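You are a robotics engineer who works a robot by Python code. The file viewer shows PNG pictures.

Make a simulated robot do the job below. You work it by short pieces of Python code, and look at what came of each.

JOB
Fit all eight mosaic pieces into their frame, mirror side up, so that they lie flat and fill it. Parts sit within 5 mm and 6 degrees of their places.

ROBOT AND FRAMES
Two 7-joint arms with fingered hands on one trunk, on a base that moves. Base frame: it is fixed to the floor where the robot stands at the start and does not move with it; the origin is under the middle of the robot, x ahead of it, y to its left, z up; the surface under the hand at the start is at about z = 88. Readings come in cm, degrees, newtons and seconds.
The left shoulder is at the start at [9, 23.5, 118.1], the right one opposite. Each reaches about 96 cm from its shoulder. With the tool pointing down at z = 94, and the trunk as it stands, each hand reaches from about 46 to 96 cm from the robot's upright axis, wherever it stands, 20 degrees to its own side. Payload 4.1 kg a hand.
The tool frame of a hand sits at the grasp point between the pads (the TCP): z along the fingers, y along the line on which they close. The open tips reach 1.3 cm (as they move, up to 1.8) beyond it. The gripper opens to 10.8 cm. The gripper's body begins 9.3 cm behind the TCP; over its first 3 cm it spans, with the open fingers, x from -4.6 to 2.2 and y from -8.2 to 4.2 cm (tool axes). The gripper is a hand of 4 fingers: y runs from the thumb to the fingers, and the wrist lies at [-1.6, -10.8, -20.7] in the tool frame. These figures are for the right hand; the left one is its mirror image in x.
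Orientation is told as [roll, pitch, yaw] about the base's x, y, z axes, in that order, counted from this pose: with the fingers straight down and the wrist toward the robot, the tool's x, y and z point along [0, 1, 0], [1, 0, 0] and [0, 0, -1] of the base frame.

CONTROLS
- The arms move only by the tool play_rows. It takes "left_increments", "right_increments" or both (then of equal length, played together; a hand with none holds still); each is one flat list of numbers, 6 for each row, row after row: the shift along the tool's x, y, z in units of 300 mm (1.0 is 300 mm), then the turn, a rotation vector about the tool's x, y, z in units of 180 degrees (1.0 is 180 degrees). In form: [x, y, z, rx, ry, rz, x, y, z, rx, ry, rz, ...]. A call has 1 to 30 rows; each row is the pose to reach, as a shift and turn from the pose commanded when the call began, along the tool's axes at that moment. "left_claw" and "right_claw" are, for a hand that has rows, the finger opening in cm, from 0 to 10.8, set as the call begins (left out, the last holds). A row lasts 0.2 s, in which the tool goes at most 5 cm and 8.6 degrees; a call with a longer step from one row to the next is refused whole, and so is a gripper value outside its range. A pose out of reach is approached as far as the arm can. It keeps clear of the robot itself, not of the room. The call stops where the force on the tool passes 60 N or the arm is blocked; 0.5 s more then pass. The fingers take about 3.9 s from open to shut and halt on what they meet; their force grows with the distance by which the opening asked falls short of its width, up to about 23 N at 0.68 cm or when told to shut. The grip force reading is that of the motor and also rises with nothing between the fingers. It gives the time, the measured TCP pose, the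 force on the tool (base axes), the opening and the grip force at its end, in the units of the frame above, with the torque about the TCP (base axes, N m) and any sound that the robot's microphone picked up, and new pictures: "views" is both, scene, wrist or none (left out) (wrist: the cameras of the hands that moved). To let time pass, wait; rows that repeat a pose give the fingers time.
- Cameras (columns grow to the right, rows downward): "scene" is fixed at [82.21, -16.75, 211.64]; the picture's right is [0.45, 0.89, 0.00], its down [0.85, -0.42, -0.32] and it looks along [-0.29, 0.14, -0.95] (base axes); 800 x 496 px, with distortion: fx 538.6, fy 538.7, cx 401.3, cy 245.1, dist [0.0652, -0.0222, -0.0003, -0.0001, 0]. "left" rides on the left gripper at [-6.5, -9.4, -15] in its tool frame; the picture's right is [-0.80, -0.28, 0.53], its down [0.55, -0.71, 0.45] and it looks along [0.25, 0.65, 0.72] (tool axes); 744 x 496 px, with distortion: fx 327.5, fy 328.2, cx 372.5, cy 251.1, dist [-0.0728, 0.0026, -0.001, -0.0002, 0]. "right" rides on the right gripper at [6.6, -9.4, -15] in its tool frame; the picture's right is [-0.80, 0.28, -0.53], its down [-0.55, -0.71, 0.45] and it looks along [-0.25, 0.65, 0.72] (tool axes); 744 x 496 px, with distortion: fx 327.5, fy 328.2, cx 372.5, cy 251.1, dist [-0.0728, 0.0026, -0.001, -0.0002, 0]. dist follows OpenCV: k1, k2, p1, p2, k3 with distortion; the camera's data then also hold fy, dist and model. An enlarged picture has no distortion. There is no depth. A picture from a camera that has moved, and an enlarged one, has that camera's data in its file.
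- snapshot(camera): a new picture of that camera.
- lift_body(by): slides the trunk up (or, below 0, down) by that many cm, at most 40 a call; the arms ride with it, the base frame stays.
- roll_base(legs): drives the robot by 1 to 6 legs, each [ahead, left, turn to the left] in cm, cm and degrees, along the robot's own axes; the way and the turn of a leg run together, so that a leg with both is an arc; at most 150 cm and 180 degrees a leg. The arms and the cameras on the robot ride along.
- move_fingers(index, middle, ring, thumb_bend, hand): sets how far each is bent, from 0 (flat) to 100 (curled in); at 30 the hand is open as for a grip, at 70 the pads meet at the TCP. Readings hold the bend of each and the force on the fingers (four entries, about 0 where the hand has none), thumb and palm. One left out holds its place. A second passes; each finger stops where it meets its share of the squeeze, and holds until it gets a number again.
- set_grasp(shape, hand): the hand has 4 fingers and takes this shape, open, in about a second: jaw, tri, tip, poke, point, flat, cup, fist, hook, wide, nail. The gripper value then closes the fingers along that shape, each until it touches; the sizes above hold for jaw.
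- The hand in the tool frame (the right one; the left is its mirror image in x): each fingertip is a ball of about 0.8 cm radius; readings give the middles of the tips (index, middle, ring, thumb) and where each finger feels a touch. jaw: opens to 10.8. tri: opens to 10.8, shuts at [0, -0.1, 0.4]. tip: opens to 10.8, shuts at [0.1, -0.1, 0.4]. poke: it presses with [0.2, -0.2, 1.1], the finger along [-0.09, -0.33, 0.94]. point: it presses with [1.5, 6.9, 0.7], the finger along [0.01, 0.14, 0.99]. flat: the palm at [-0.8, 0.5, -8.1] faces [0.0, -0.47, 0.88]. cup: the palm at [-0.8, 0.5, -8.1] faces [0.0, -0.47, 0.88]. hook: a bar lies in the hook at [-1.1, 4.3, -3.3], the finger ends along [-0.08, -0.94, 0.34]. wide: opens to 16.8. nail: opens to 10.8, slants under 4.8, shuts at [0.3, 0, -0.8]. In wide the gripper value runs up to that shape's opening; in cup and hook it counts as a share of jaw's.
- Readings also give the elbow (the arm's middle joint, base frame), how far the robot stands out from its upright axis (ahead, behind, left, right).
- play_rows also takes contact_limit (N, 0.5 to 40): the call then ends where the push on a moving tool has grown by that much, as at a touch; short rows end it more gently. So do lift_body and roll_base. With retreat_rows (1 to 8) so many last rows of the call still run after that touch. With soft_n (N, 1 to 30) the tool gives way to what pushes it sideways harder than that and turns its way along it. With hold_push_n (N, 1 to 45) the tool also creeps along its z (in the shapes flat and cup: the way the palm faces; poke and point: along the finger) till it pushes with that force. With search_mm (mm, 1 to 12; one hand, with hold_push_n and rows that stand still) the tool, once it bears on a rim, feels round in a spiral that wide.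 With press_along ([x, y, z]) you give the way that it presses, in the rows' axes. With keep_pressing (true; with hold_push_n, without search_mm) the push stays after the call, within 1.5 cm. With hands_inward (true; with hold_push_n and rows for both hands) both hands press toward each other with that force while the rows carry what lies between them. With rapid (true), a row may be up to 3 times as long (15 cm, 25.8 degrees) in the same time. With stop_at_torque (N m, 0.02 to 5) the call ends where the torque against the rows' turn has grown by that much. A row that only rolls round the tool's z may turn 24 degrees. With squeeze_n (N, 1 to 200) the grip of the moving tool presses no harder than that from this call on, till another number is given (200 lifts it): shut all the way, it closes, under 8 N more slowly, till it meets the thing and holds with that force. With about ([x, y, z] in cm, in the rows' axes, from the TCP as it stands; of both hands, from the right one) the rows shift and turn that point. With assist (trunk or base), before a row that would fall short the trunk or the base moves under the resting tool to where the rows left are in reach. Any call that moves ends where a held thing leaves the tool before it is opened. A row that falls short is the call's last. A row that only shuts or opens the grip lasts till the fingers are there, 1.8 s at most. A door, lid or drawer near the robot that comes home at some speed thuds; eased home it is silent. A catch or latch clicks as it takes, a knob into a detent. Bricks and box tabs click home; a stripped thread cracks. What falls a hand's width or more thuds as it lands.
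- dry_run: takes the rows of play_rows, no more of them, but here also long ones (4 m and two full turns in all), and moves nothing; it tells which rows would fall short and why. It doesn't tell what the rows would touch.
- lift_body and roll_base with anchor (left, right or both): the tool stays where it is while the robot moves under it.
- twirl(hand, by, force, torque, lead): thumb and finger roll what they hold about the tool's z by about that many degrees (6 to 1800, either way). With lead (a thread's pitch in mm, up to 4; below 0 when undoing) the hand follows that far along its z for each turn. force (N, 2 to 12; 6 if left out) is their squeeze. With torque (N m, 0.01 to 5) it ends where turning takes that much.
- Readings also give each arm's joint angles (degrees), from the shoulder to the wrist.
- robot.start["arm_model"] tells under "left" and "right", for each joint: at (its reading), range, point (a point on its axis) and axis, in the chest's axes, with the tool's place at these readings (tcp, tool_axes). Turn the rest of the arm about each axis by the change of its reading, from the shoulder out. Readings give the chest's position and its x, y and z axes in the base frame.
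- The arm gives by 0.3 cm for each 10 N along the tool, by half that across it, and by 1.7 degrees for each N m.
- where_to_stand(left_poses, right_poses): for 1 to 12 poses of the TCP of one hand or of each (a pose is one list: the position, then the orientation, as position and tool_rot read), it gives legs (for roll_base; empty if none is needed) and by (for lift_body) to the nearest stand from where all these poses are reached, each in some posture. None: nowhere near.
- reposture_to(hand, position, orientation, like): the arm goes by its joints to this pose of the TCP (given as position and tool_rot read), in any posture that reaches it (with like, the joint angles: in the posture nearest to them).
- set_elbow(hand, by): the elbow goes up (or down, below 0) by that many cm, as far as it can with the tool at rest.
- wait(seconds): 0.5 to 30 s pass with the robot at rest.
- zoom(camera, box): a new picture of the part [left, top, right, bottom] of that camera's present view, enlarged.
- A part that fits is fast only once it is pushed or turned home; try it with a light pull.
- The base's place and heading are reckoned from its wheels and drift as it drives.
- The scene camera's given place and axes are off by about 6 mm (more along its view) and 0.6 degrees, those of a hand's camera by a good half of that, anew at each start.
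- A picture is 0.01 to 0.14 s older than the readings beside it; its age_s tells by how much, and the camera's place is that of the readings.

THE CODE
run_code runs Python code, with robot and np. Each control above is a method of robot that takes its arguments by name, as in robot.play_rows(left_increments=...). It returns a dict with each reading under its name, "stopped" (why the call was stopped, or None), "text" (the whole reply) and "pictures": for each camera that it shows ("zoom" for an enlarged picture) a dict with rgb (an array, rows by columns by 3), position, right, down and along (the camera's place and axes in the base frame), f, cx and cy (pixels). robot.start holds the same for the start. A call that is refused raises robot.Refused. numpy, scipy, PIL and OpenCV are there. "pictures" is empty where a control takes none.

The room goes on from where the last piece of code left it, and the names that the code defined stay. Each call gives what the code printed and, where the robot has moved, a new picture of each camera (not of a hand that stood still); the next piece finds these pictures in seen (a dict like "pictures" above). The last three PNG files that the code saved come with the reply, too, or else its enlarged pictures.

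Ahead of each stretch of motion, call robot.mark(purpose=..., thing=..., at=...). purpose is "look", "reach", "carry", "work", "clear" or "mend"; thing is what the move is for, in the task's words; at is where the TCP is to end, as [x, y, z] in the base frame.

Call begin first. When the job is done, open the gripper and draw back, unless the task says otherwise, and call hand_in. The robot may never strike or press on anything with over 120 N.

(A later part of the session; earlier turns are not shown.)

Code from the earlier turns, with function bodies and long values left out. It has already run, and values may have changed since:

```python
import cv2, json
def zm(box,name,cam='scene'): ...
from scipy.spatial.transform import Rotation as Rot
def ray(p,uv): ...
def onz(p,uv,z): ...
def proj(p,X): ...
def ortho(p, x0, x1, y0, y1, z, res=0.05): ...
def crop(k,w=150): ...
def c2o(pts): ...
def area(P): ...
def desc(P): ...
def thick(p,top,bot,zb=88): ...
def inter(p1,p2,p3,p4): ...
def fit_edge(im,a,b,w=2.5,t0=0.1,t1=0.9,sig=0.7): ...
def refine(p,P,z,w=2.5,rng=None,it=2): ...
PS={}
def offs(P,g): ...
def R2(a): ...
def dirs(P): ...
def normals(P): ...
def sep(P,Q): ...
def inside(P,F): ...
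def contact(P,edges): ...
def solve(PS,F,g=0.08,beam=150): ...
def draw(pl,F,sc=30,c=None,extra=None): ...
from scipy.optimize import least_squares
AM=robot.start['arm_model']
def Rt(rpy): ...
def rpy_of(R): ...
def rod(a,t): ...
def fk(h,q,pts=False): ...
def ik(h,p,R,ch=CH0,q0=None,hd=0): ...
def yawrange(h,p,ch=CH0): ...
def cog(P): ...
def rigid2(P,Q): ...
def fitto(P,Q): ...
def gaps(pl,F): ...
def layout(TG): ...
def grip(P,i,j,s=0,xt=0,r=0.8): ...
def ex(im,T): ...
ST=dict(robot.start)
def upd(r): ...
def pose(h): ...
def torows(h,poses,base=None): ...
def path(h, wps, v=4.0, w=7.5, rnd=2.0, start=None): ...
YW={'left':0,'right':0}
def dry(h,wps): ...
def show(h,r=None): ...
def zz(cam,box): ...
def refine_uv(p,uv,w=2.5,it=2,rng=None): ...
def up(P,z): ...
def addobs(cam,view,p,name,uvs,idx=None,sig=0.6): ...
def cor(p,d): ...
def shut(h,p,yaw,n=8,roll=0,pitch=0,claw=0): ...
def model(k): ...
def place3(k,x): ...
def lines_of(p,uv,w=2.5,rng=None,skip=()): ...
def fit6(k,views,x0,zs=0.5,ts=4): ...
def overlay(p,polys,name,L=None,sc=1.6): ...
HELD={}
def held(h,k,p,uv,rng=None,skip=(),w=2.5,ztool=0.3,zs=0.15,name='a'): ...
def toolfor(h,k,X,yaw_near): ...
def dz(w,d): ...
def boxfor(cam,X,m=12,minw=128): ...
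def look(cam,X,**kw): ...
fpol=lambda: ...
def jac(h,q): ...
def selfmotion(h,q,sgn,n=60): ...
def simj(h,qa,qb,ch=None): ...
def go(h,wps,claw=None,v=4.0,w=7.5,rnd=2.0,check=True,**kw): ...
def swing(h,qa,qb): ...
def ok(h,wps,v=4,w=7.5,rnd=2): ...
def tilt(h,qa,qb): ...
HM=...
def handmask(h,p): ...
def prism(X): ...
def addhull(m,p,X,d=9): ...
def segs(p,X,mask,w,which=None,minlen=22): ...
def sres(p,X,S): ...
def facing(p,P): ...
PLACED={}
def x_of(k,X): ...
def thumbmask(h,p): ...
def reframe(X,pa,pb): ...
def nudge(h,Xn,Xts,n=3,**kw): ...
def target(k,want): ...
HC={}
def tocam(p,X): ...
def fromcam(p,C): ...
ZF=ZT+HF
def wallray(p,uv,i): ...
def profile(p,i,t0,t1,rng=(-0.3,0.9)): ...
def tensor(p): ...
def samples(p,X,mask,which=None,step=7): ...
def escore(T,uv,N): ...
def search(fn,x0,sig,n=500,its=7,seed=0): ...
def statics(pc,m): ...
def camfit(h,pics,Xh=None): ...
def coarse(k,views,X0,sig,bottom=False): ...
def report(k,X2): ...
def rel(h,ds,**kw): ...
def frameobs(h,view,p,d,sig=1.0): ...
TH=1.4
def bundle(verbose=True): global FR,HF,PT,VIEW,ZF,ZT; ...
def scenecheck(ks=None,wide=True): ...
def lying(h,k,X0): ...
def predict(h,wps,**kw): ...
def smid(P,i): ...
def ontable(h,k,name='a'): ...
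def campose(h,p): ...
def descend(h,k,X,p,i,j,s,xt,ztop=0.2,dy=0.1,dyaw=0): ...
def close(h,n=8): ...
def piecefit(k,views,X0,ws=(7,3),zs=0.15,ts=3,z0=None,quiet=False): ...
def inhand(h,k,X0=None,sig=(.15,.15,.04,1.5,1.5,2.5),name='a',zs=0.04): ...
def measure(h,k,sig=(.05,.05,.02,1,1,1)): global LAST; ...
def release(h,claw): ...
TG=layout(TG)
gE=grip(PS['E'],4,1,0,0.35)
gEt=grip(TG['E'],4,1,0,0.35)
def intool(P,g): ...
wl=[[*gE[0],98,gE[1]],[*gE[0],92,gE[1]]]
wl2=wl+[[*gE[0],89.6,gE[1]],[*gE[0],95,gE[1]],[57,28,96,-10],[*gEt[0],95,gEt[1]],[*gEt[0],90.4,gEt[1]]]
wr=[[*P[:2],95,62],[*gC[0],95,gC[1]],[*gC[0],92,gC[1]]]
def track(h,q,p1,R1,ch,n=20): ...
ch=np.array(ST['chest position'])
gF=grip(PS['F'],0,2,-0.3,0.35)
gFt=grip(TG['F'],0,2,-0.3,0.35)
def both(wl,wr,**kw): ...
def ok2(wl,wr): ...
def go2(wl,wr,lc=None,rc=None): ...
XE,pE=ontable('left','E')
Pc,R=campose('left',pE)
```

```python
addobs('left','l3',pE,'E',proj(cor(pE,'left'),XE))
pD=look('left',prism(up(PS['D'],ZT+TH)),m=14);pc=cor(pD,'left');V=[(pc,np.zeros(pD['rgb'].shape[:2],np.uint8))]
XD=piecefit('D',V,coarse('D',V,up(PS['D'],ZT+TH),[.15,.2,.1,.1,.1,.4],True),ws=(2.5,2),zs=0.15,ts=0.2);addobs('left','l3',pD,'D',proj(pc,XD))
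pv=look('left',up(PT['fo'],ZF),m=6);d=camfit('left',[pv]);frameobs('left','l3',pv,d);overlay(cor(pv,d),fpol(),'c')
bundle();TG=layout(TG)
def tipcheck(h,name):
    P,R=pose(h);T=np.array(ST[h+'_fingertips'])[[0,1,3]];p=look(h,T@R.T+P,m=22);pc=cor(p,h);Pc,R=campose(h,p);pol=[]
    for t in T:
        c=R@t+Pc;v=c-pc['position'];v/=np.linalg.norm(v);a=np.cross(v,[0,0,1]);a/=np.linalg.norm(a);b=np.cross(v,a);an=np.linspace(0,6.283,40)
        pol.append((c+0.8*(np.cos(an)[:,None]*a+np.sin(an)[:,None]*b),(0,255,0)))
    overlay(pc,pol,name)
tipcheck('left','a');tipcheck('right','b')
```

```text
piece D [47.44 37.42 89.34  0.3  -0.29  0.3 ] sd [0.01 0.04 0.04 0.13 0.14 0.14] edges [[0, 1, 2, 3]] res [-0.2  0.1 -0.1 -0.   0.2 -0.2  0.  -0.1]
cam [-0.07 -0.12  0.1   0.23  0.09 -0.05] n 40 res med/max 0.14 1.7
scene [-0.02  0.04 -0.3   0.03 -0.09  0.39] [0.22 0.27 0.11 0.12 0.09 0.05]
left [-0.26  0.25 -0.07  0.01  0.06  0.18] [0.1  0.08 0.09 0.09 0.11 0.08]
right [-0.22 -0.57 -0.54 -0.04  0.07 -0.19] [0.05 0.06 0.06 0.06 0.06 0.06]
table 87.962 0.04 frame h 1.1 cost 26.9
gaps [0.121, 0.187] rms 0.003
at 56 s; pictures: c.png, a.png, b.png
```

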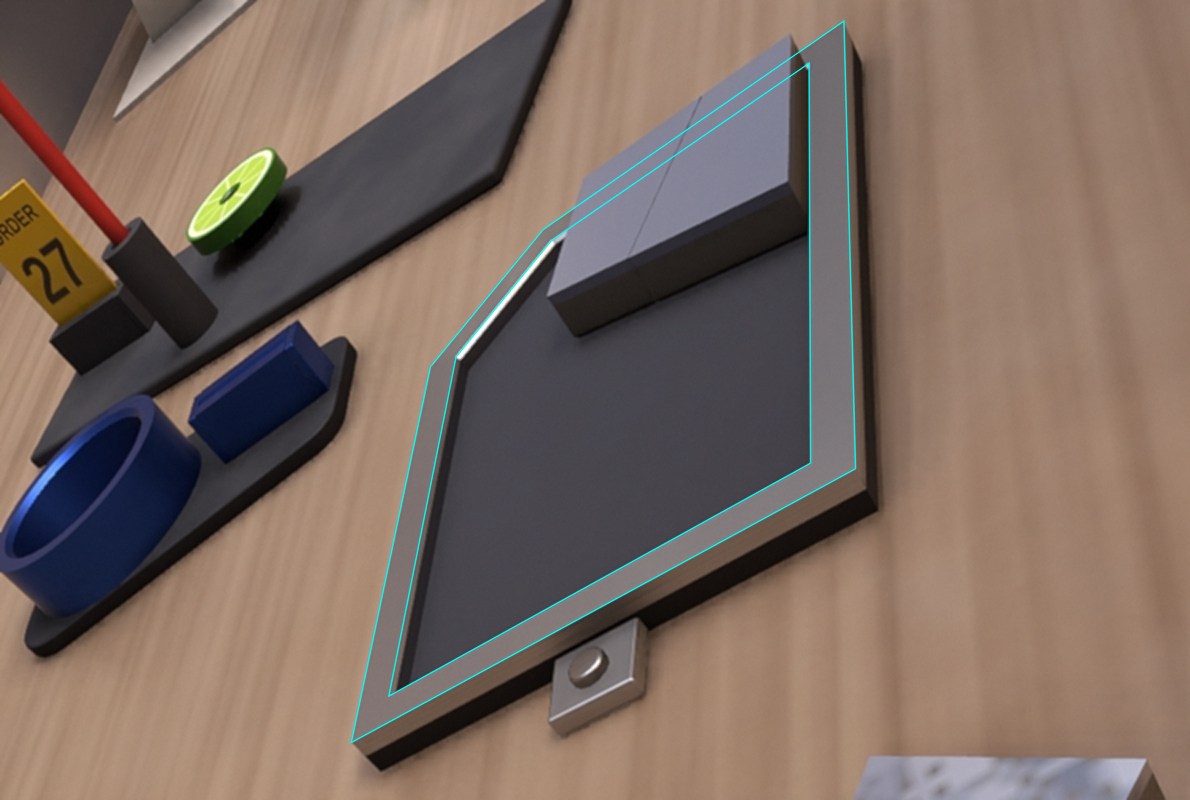

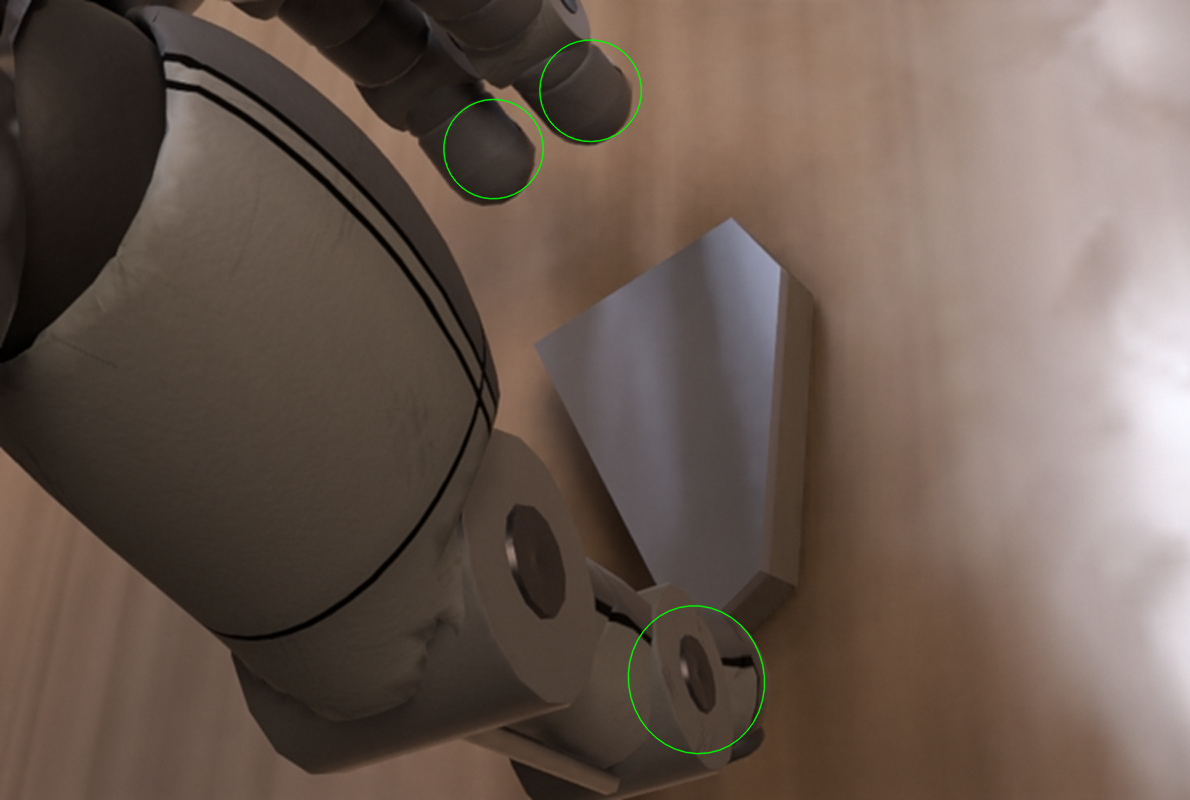

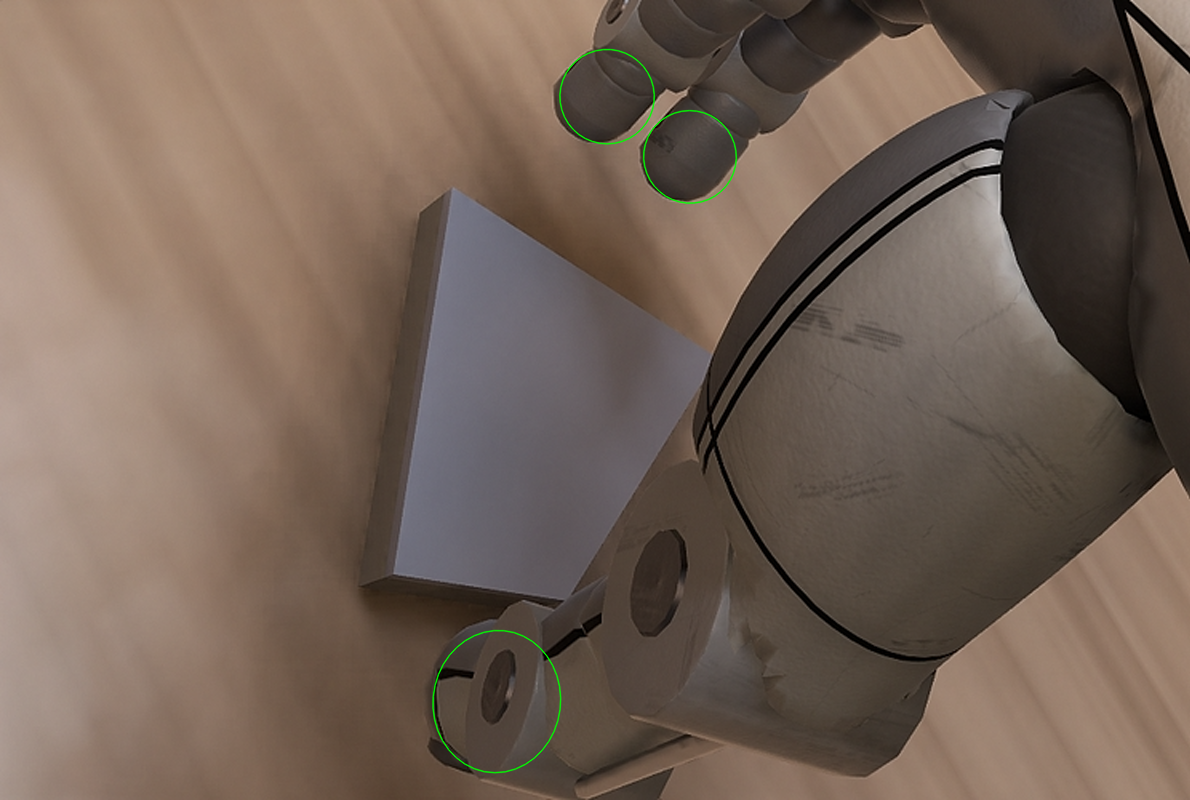

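```python
MOUNT={'right':np.array([6.56,-9.35,-15.08]),'left':np.array([-6.64,-9.38,-14.98])}
HM['left']=[(0,208),(55,232),(160,178),(248,150),(295,155),(345,186),(380,225),(394,262),(360,285),(362,330),(385,362),(420,372),(430,450),(355,440),(300,418),(235,345),(185,410),(125,458),(105,496),(0,496)]
def pick(h,k,i,j,s,xt,ztop=0.2,dy=0.1,dyaw=0):
    X,p=ontable(h,k);r=descend(h,k,X,p,i,j,s,xt,ztop,dy,dyaw)
    X,p=ontable(h,k);Pc,R=campose(h,p);T=(X-Pc)@R;print(T.round(2).tolist(),ST[h+'_position'],ST[h+'_finger forces'])
    if not -0.05<T[:,2].mean()<0.34: print('height off; not closing');return X
    r=close(h);show(h);return inhand(h,k,X,name='a')[0]
X=pick('left','E',4,1,-0.1,0.38)
```

```text
piece E [52.17 48.69 89.36  0.12 -0.08  0.1 ] sd [0.02 0.02 0.04 0.18 0.18 0.18] edges [[0, 1, 2, 3, 4]] res [-0.4  0.2  0.   0.   0.3 -0.1 -0.3 -0.   0.1  0.1]
seen - model [ 0.01  0.05 -0.01]
move [ 0.09  0.25 -2.44]
piece E [52.12 48.84 89.47 -0.16 -0.04  0.12] sd [0.02 0.02 0.03 0.18 0.18 0.19] edges [[0, 1, 2, 3, 4]] res [-0.2  0.1 -0.   0.1  0.2  0.  -0.4  0.   0.1  0.2]
seen - model [-0.03  0.2   0.11]
[[1.92, 2.58, 0.28], [1.07, -2.91, 0.28], [-0.3, -2.52, 0.27], [-2.42, 1.36, 0.25], [-2.06, 2.59, 0.25]] [52.07, 49.18, 89.68] [0.1, 0.0, 0.0, 0.0, 0.0, 0.1]
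t 59.3 stopped None
   position [52.06, 49.18, 89.68]
   tool_rot [0.4, -0.1, -79.4]
   force [0.6, -1.0, -0.3]
   finger_gap 4.66
   grasp_force 8.0
   finger forces [3.0, 4.4, 0.0, 0.0, 7.4, 0.0]
   fingertips [[-0.84, 2.9, 0.38], [0.97, 3.11, 0.47], [2.65, -0.77, -6.52], [0.31, -3.3, 0.32]]
   joint angles [13.9, 64.6, -5.3, 94.3, 100.4, -85.6, -67.4]
   left_touch: [[-0.86, 2.32, 0.37], [0.98, 2.51, 0.4], -, [0.34, -2.75, 0.32]]
piece E [52.27 49.03 89.47 -0.14  0.25 -3.72] sd [0.02 0.04 0.04 0.78 0.61 0.53] edges [[0, 2, 3, 4]] res [ 0.5 -0.4 -0.1 -0.  -0.7  0.9 -0.  -0.1]
slip [0.38 0.34 0.01]
[[1.95, 2.56, 0.29], [1.48, -2.97, 0.28], [0.08, -2.67, 0.26], [-2.3, 1.05, 0.24], [-2.02, 2.3, 0.24]]
at 59 s; pictures: scene, left, a.png
```

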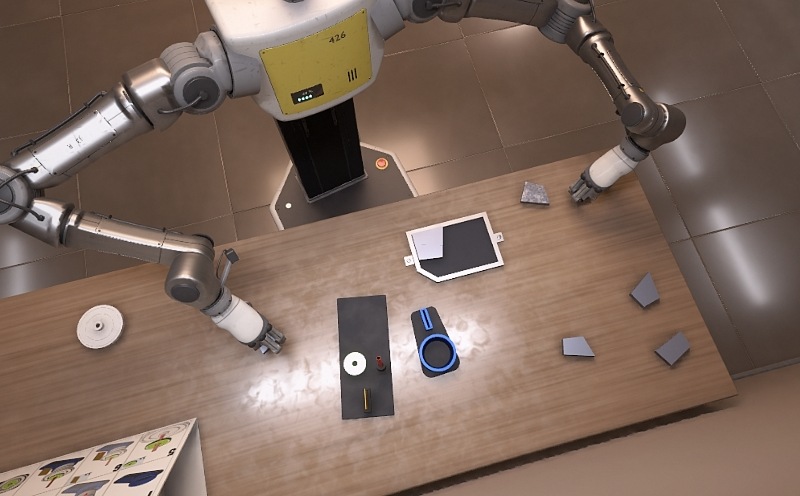

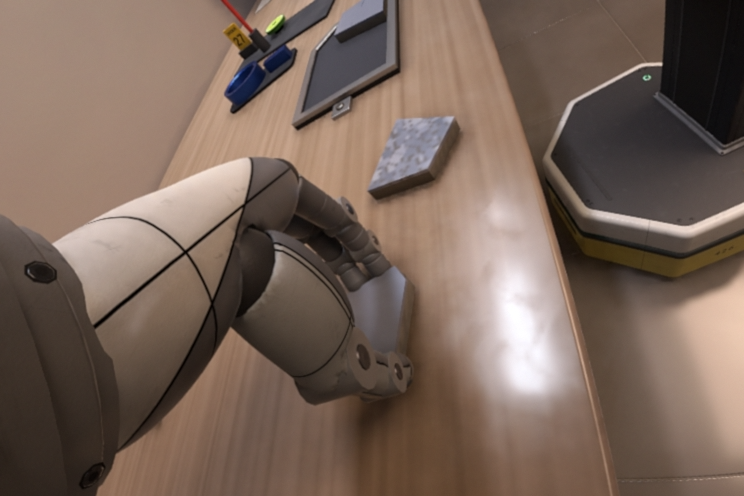

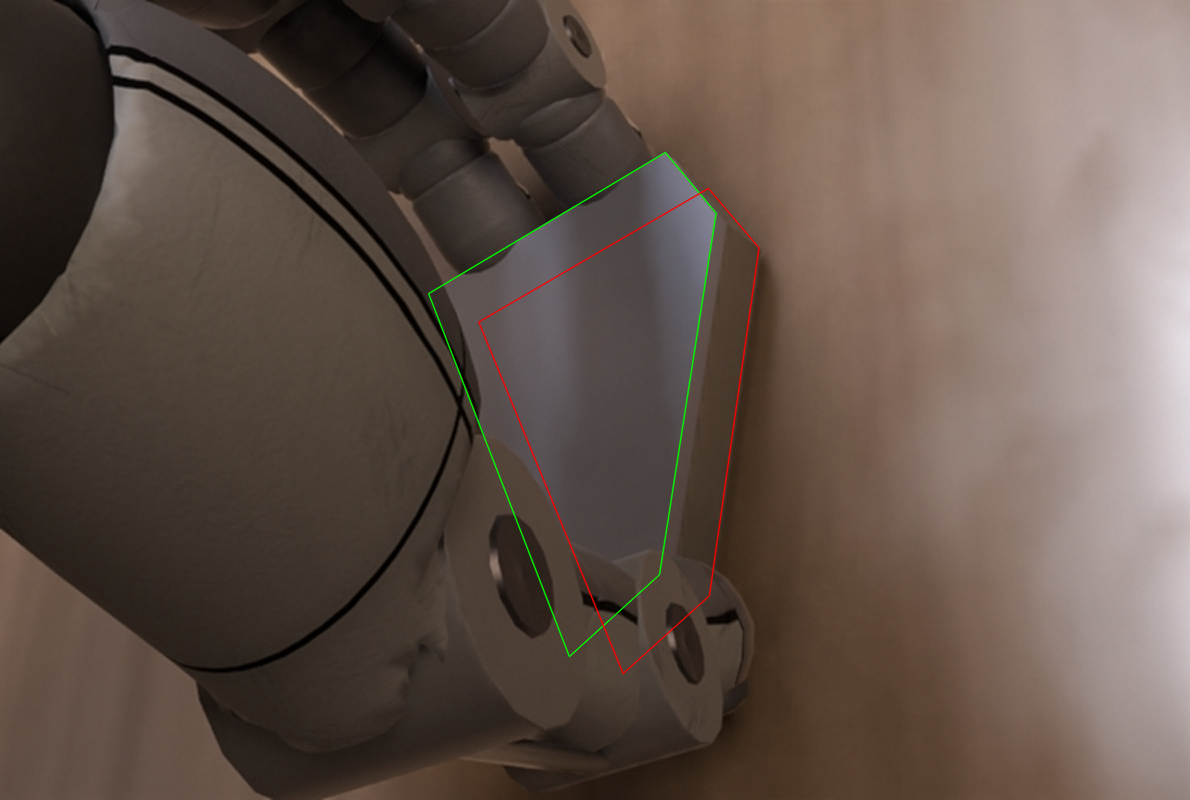

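```python
def thumbmask(h,p):
    pc=cor(p,h);P,R=campose(h,p);T=np.array(ST[h+'_fingertips']);t=T[3];m=np.zeros(p['rgb'].shape[:2],np.uint8);s=1 if h=='right' else -1
    def ball(c,rad):
        c=R@c+P;v=c-pc['position'];v/=np.linalg.norm(v);a=np.cross(v,[0,0,1]);a/=np.linalg.norm(a);b=np.cross(v,a);an=np.linspace(0,6.283,24)
        cv2.fillConvexPoly(m,proj(pc,c+rad*(np.cos(an)[:,None]*a+np.sin(an)[:,None]*b)).round().astype(np.int32),1)
    for u in np.linspace(0,1,25): ball(t+(np.array([-0.3*s,-3.0,-7.0])-t)*u,0.9+0.85*u**0.7)
    for f in T[:2]: ball(f+[0,-0.45,-0.1],0.5)
    return m
def piecefit(k,views,X0,ws=(7,3),zs=0.15,ts=3,z0=None,quiet=False,bottom=False):
    x0=x_of(k,X0);x=x0.copy();z0=x0[2] if z0 is None else z0;n=len(X0)
    for w_ in ws:
        Y=prism(place3(k,x));it=[(p,0,segs(p,Y[:n],m,w_,minlen=14)) for p,m in views]
        if bottom: it+=[(p,n,segs(p,Y[n:],m,w_,np.where(facing(p,Y[:n]))[0],minlen=25)) for p,m in views]
        def f(x):
            Y=prism(place3(k,x));return np.concatenate([sres(p,Y[o:o+n],S)/0.6 for p,o,S in it]+[[(x[2]-z0)/zs],(x[3:5]-x0[3:5])/ts,(x[:2]-x0[:2])/1.0])
        r=least_squares(f,x,loss='soft_l1',f_scale=1);x=r.x
    if not quiet: print('piece',k,x,'sd',np.sqrt(np.diag(np.linalg.pinv(r.jac.T@r.jac))),'edges',[[int(s[0]) for s in S] for p,o,S in it],'res',(r.fun[:-5]*0.6).round(1))
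    return place3(k,x)
def inhand(h,k,X0=None,sig=(.15,.15,.04,1.5,1.5,2.5),name='a',zs=0.04,bottom=True,ts=3):
    P,R=pose(h);p=look(h,prism(X0 if X0 is not None else HELD[k]@R.T+P),m=28);pc=cor(p,h);m=thumbmask(h,p);V=[(pc,m)]
    if X0 is None: X0=fromcam(pc,HC[k])
    X=X0 if sig is None else coarse(k,V,X0,sig,bottom=bottom);X=piecefit(k,V,X,ws=(2.5,2),zs=zs,ts=ts,z0=x_of(k,X0)[2],bottom=bottom);Pc,R=campose(h,p);print('slip',np.abs(X-X0).max(0))
    HELD[k]=(X-Pc)@R;HC[k]=tocam(pc,X);print(HELD[k].round(2).tolist())
    if name:
        q=dict(pc);q['rgb']=pc['rgb'].copy();q['rgb'][...,2]+=m*35*(q['rgb'][...,2]<220);overlay(q,[(X,(0,255,0)),(prism(X)[len(X):],(255,0,0))],name)
    return X,p
def measure(h,k,sig=None,**kw):
    global LAST
    if sig is None: kw={'bottom':False,'ts':0.5,**kw}
    X,p1=inhand(h,k,None,sig,None,**kw);p2=look(h,up(PT['fo'],ZF),m=6);d=camfit(h,[p1,p2],prism(X));X2=reframe(X,cor(p1,h),cor(p1,d))
    pol=[(X2,(0,255,0))]+fpol()+[(v,(255,0,255)) for v in PLACED.values()]
    overlay(cor(p1,d),pol,'a');LAST=(p1,p2,d);report(k,X2);return X2
X,_=inhand('left','E',None,(.05,.05,.02,.5,.5,1))
TE=target('E',{'fr':0.16,'B':0.3})
w=toolfor('left','E',up(TE+[0,0.4],ZF+0.9+1.4+0.4),62);print(w)
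P,R=pose('left');wp=[[*P[:2],95,YW['left']],[57,28,96,-10],dz(w,3),w];predict('left',wp);print(ok('left',wp+[dz(w,-1.6)]))
```

```text
piece E [52.22 49.12 89.56 -0.72  0.86 -4.11] sd [0.03 0.05 0.07 0.72 0.46 0.44] edges [[0, 2, 3, 4, 4], [2, 3]] res [ 2.3 -0.1 -0.6 -0.2 -0.2  0.7 -0.1 -0.   0.3  0.   0.7  0.8 -0.2  0.1]
slip [0.06 0.1  0.14]
[[1.91, 2.49, 0.2], [1.48, -3.05, 0.23], [0.08, -2.76, 0.19], [-2.33, 0.95, 0.11], [-2.06, 2.2, 0.1]]
target shift [ 0.01 -0.03 -0.1 ] res [ 0.01 -0.01  0.01 -0.    0.01 -0.01 -0.    0.  ]
[52.91  6.4  91.93 66.18  1.37  0.45]
end q [  77.   29.  -88.  116.   69. -114.  169.] min [  12.   29.  -88.   94.   13. -115.  -66.] max [ 80.  67.  -3. 132. 102. -70. 169.] elbow end [ 46.  31. 120.] lowest [28. 42. 98.]
(23, 'OK')
at 59 s; pictures: scene, a.png
```

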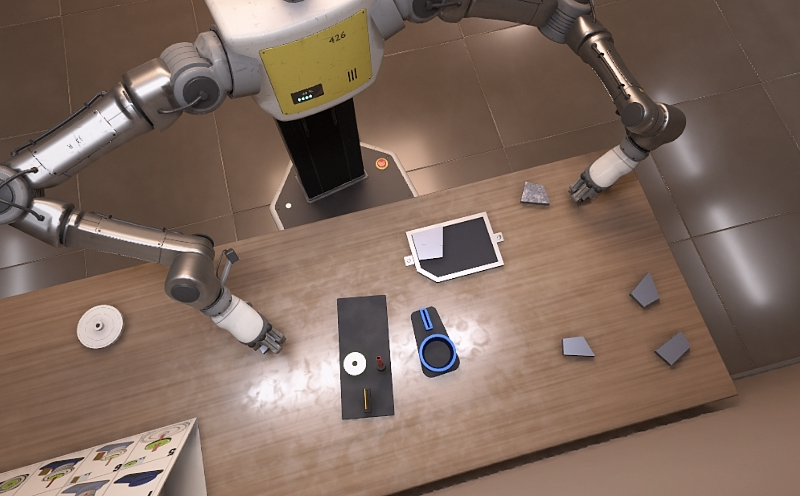

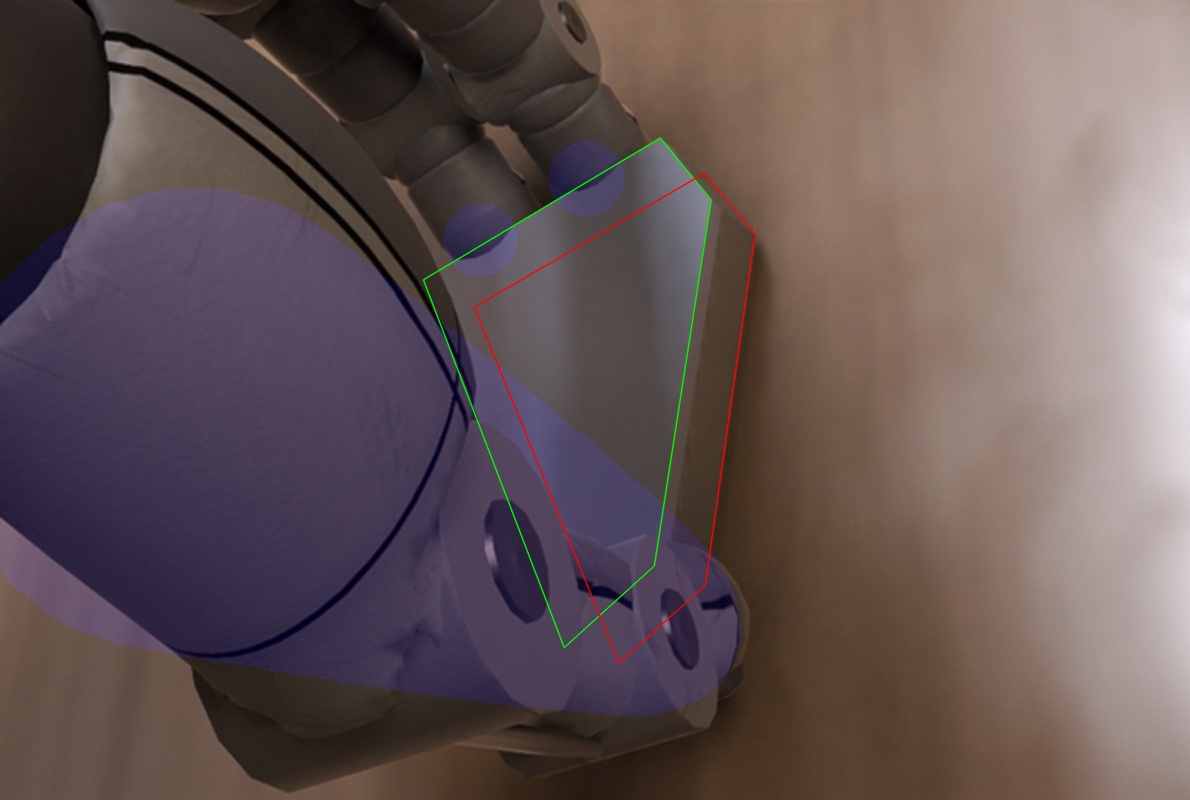

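```python
SKIP={'E':(0,1)}
def piecefit(k,views,X0,ws=(7,3),zs=0.15,ts=3,z0=None,quiet=False,bottom=False,skip=()):
    x0=x_of(k,X0);x=x0.copy();z0=x0[2] if z0 is None else z0;n=len(X0);use=[i for i in range(n) if i not in skip]
    rob=lambda r:np.sign(r)*np.sqrt(2*np.log1p(r*r/2))
    for w_ in ws:
        Y=prism(place3(k,x));it=[(p,0,segs(p,Y[:n],m,w_,use,minlen=14)) for p,m in views]
        if bottom: it+=[(p,n,segs(p,Y[n:],m,w_,[i for i in use if facing(p,Y[:n])[i]],minlen=25)) for p,m in views]
        def e(x):
            Y=prism(place3(k,x));return np.concatenate([sres(p,Y[o:o+n],S) for p,o,S in it])
        r=least_squares(lambda x:np.r_[rob(e(x)/0.6),(x[2]-z0)/zs,(x[3:5]-x0[3:5])/ts,(x[:2]-x0[:2])/1.0],x);x=r.x
    if not quiet: print('piece',k,x,'sd',np.sqrt(np.diag(np.linalg.pinv(r.jac.T@r.jac))),'edges',[[int(s[0]) for s in S] for p,o,S in it],'res',e(x).round(1))
    return place3(k,x)
ZH={}
def inhand(h,k,X0=None,sig=(.15,.15,.04,1.5,1.5,2.5),name='a',zs=0.04,bottom=True,ts=3):
    P,R=pose(h);p=look(h,prism(X0 if X0 is not None else HELD[k]@R.T+P),m=28);pc=cor(p,h);m=thumbmask(h,p);V=[(pc,m)];Pc,R=campose(h,p)
    if X0 is None: X0=fromcam(pc,HC[k])
    else: ZH[k]=((x_of(k,X0)[:3]-Pc)@R)[2]
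    c=(x_of(k,X0)[:3]-Pc)@R;c[2]=ZH[k];z0=(R@c+Pc)[2]
    X=X0 if sig is None else coarse(k,V,X0,sig,bottom=bottom);X=piecefit(k,V,X,ws=(2.5,2),zs=zs,ts=ts,z0=z0,bottom=bottom,skip=SKIP.get(k,()));print('slip',np.abs(X-X0).max(0))
    HELD[k]=(X-Pc)@R;HC[k]=tocam(pc,X);print(HELD[k].round(2).tolist())
    if name: overlay(pc,[(X,(0,255,0)),(prism(X)[len(X):],(255,0,0))],name)
    return X,p
ZH['E']=0.26
X,_=inhand('left','E',None,None,None)
w=toolfor('left','E',up(TE+[0,0.2],ZF+0.9+1.4+0.3),62);print(w)
robot.mark(purpose='carry',thing='mosaic piece for the cut corner',at=[float(w[0]),float(w[1]-0.2),90.4])
P,R=pose('left');wp=[[*P[:2],95,YW['left']],[57,28,96,-10],dz(w,3),w]
r=go('left',wp);show('left');print(ST['left_elbow'])
X2=measure('left','E',(.06,.06,.03,1.5,1.5,1))
s11=look('scene',up(PT['fo'],ZF),m=3);overlay(cor(s11,'scene'),[(X2,(0,255,0))],'b')
```

```text
piece E [52.26 49.07 89.49 -0.81  1.09 -4.32] sd [0.02 0.03 0.04 0.63 0.45 0.43] edges [[2, 3, 4, 4], [2, 3]] res [-0.3 -0.1 -0.1  0.3  0.1 -0.   0.3  0.1  1.1  0.9 -0.4 -0.2]
slip [0.04 0.06 0.09]
[[1.92, 2.55, 0.28], [1.51, -2.99, 0.32], [0.11, -2.71, 0.27], [-2.31, 0.99, 0.17], [-2.04, 2.24, 0.17]]
[52.91  6.14 91.91 66.39  1.62  0.5 ]
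t 65.2 stopped None
   position [52.83, 6.07, 91.85]
   tool_rot [1.8, 0.5, 66.5]
   force [-0.7, 0.3, -0.2]
   finger_gap 4.63
   grasp_force 7.8
   finger forces [2.7, 4.9, 0.1, 0.0, 7.4, 0.1]
   fingertips [[-0.92, 2.89, 0.53], [0.94, 3.04, 0.33], [2.72, -0.31, -7.11], [0.31, -3.3, 0.32]]
   joint angles [81.8, 29.3, -92.6, 117.2, 72.9, -109.7, 171.9]
   left_touch: [[-0.94, 2.27, 0.5], [0.97, 2.47, 0.39], -, [0.34, -2.71, 0.25]]
[46.78, 29.78, 122.85]
piece E [ 52.93   6.28  91.53  -0.25   0.95 141.09] sd [0.01 0.03 0.04 0.5  0.59 0.45] edges [[2, 3, 4, 4], [2, 3]] res [-0.3 -0.2  0.1  0.  -0.2  0.   0.1  0.4  1.1  1.2 -0.2 -0.2]
slip [0.03 0.05 0.05]
[[1.9, 2.54, 0.29], [1.54, -3.0, 0.27], [0.14, -2.73, 0.25], [-2.31, 0.95, 0.21], [-2.06, 2.2, 0.21]]
cam [-0.12  0.14 -0.03  0.04  0.03  0.04] n 36 res med/max 0.2 2.0
x [ 52.76   6.27  91.55  -0.25   0.94 141.02] nominal [ 52.87   6.2  141.56]
{'B0-E': [0.14, 0.17], 'E1-fr': [0.26, 0.24], 'E2-fr': [0.33, 0.28], 'E3-fr': [0.29, 0.29]}
at 65 s; pictures: scene, left, a.png, b.png
```

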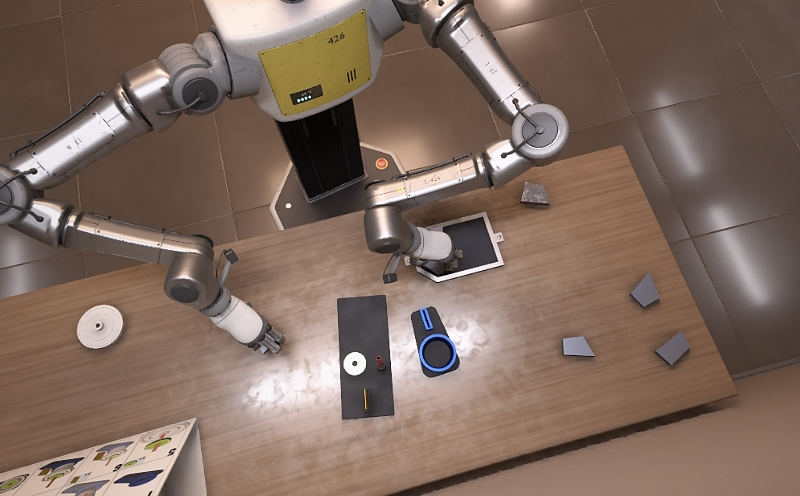

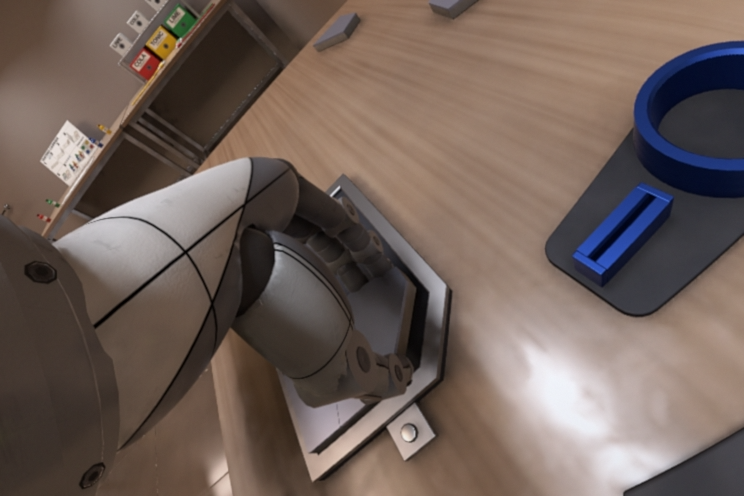

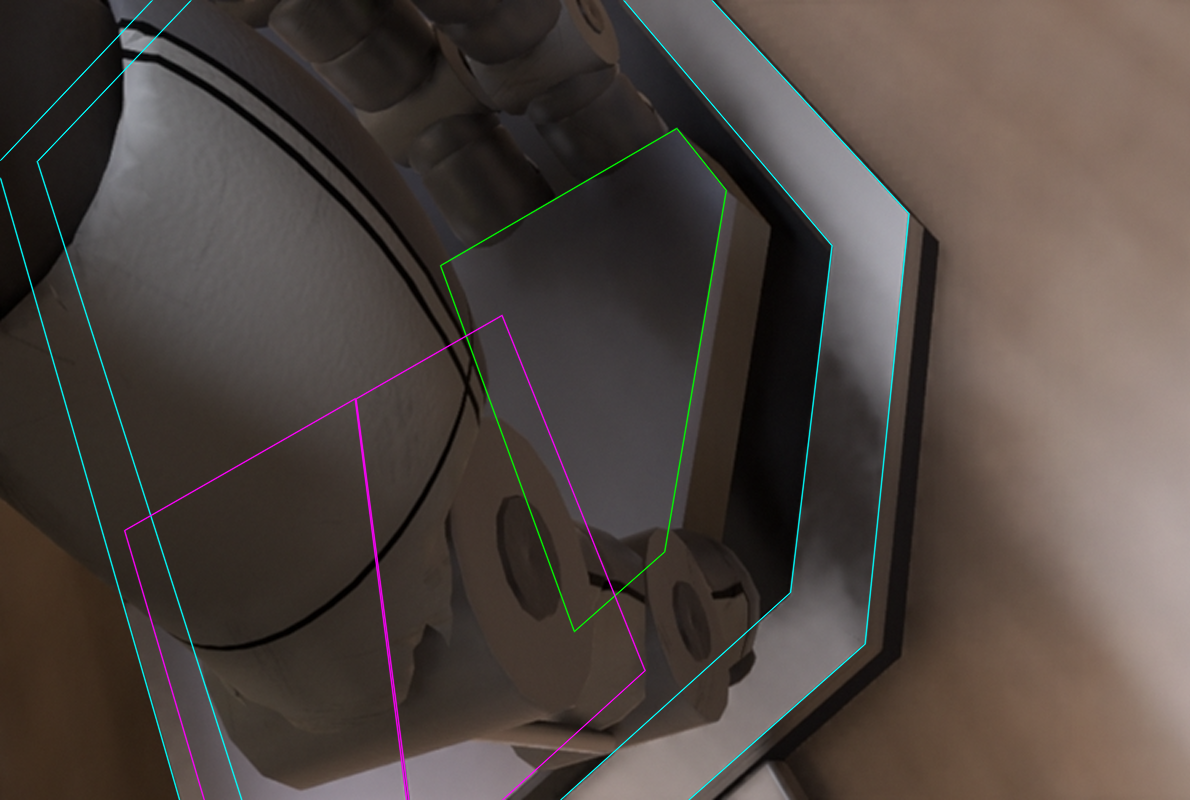

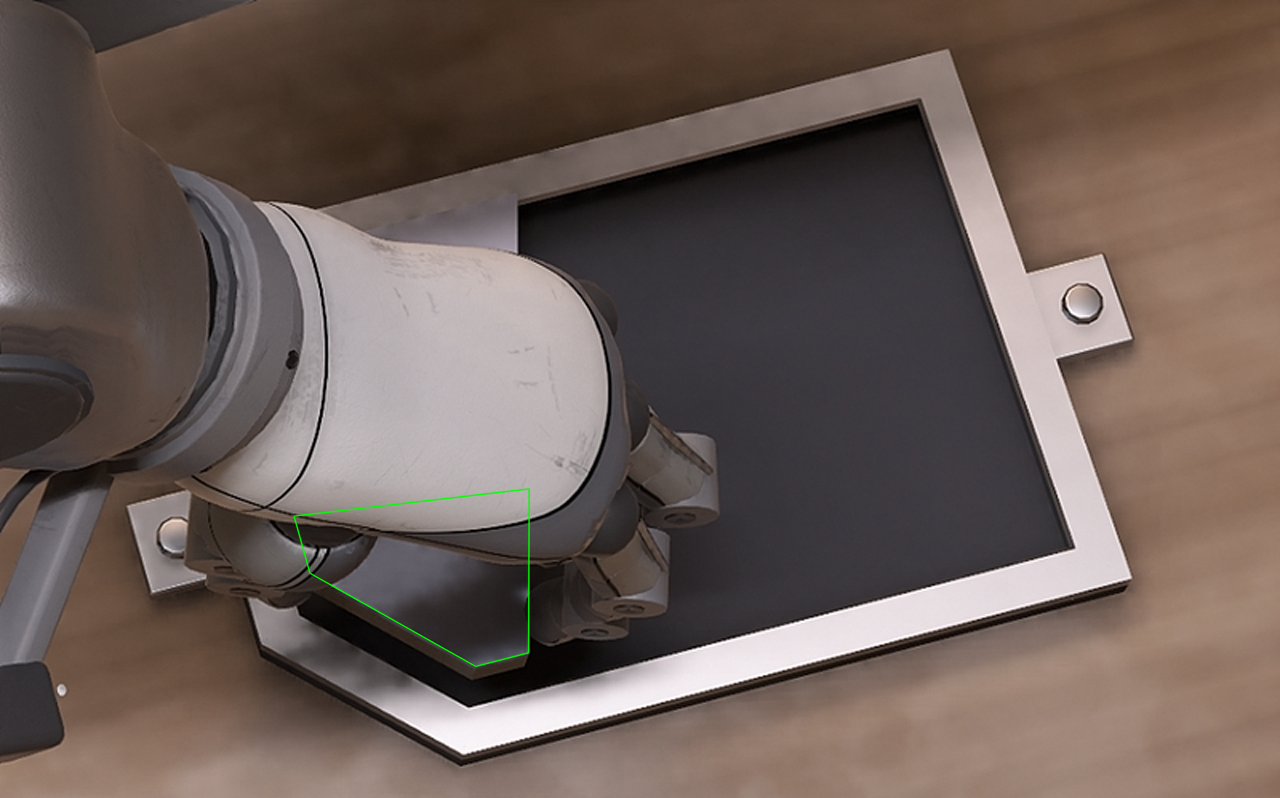

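```python
TE=target('E',{'fr':0.19,'B':0.27})
r=nudge('left',X2,[up(TE,ZF+2.0),up(TE,ZF+1.1)],[1,3],contact_limit=5);show('left')
X2=measure('left','E')
```

```text
target shift [-0.01  0.   -0.11] res [ 0.01 -0.01  0.   -0.01  0.01 -0.   -0.01 -0.  ]
t 66.5 stopped None
   position [52.93, 5.89, 90.48]
   tool_rot [1.1, 0.2, 66.9]
   force [0.8, 0.0, -1.1]
   finger_gap 4.55
   grasp_force 8.2
   finger forces [2.5, 4.9, 0.0, 0.0, 7.1, 0.1]
   fingertips [[-0.92, 2.89, 0.53], [0.94, 3.04, 0.33], [2.72, -0.31, -7.11], [0.31, -3.3, 0.32]]
   joint angles [80.7, 28.6, -93.7, 116.5, 71.0, -109.2, 172.8]
   left_touch: [[-0.86, 2.28, 0.52], [1.0, 2.5, 0.43], -, [0.41, -2.75, 0.29]]
piece E [ 52.87   6.29  90.31  -0.08   0.1  141.66] sd [0.01 0.03 0.04 0.35 0.49 0.37] edges [[2, 3, 4, 4]] res [ 0.1 -0.1 -0.   0.  -0.1 -0.1  0.2  0.1]
slip [0.01 0.01 0.02]
[[1.91, 2.54, 0.29], [1.53, -3.0, 0.29], [0.13, -2.72, 0.26], [-2.31, 0.97, 0.22], [-2.05, 2.22, 0.22]]
cam [0.03 0.06 0.02 0.02 0.04 0.06] n 34 res med/max 0.18 1.5
x [ 52.86   6.26  90.25  -0.09   0.12 141.59] nominal [ 52.87   6.2  141.56]
{'B0-E': [0.26, 0.24], 'E1-fr': [0.24, 0.24], 'E2-fr': [0.25, 0.24], 'E3-fr': [0.2, 0.21]}
at 66 s; pictures: scene, left, a.png
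```

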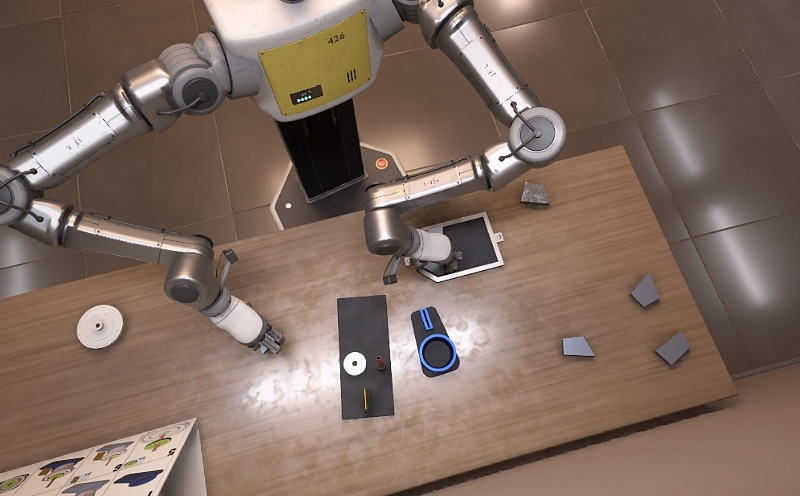

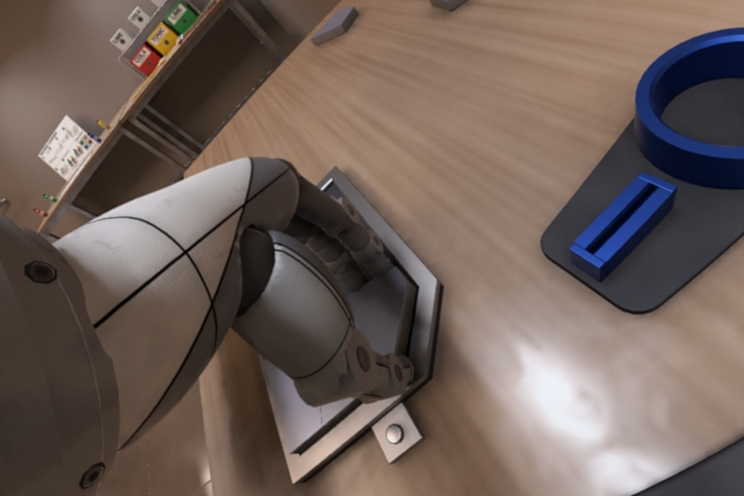

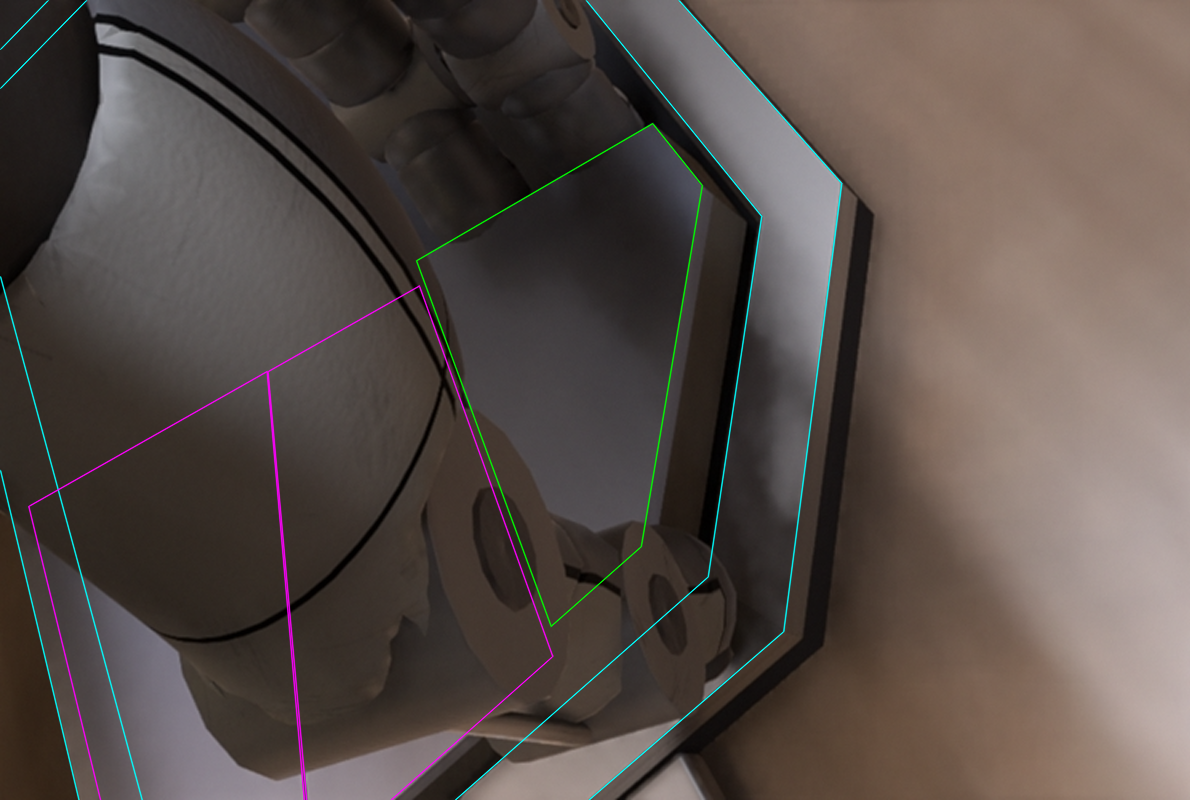

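```python
TE=target('E',{'fr':0.12,'B':0.28})
r=nudge('left',X2,up(TE,ZF+1.1),1)
P,R=pose('left');robot.mark(purpose='clear',thing='mosaic piece in the cut corner',at=[float(v) for v in P+[0,0,5]])
r=release('left',6.2);show('left')
XE=lying('left','E',up(TE,0))
```

```text
target shift [ 0.01 -0.07 -0.25] res [ 0.03  0.03  0.01 -0.    0.02 -0.01  0.03  0.03]
t 68.6 stopped None
   position [53.07, 5.89, 90.42]
   tool_rot [1.0, 0.2, 66.9]
   force [0.0, 0.7, 0.0]
   finger_gap 6.13
   grasp_force 0.1
   finger forces [0.0, 0.0, 0.0, 0.0, 0.0, 0.1]
   fingertips [[-0.96, 3.84, 0.42], [1.0, 3.83, 0.39], [2.71, -0.78, -6.16], [0.32, -3.85, 0.35]]
   joint angles [80.7, 28.5, -93.8, 116.3, 70.8, -109.2, 172.8]
cam [ 0.03  0.07 -0.02  0.02 -0.02  0.06] n 36 res med/max 0.22 1.6
piece E [ 52.81   6.32  89.75   0.42  -2.73 139.99] sd [0.01 0.12 0.14 0.45 1.16 0.67] edges [[0, 2, 3, 4]] res [ 0.2 -1.8 -0.  -0.   0.2 -0.4 -0.1  0.1]
x [ 52.81   6.32  89.75   0.42  -2.73 139.99] nominal [ 52.87   6.2  141.56]
{'B0-E': [0.11, 0.23], 'E1-fr': [0.35, 0.31], 'E2-fr': [0.4, 0.27], 'E3-fr': [0.26, 0.23]}
at 69 s; pictures: scene, left, c.png
```

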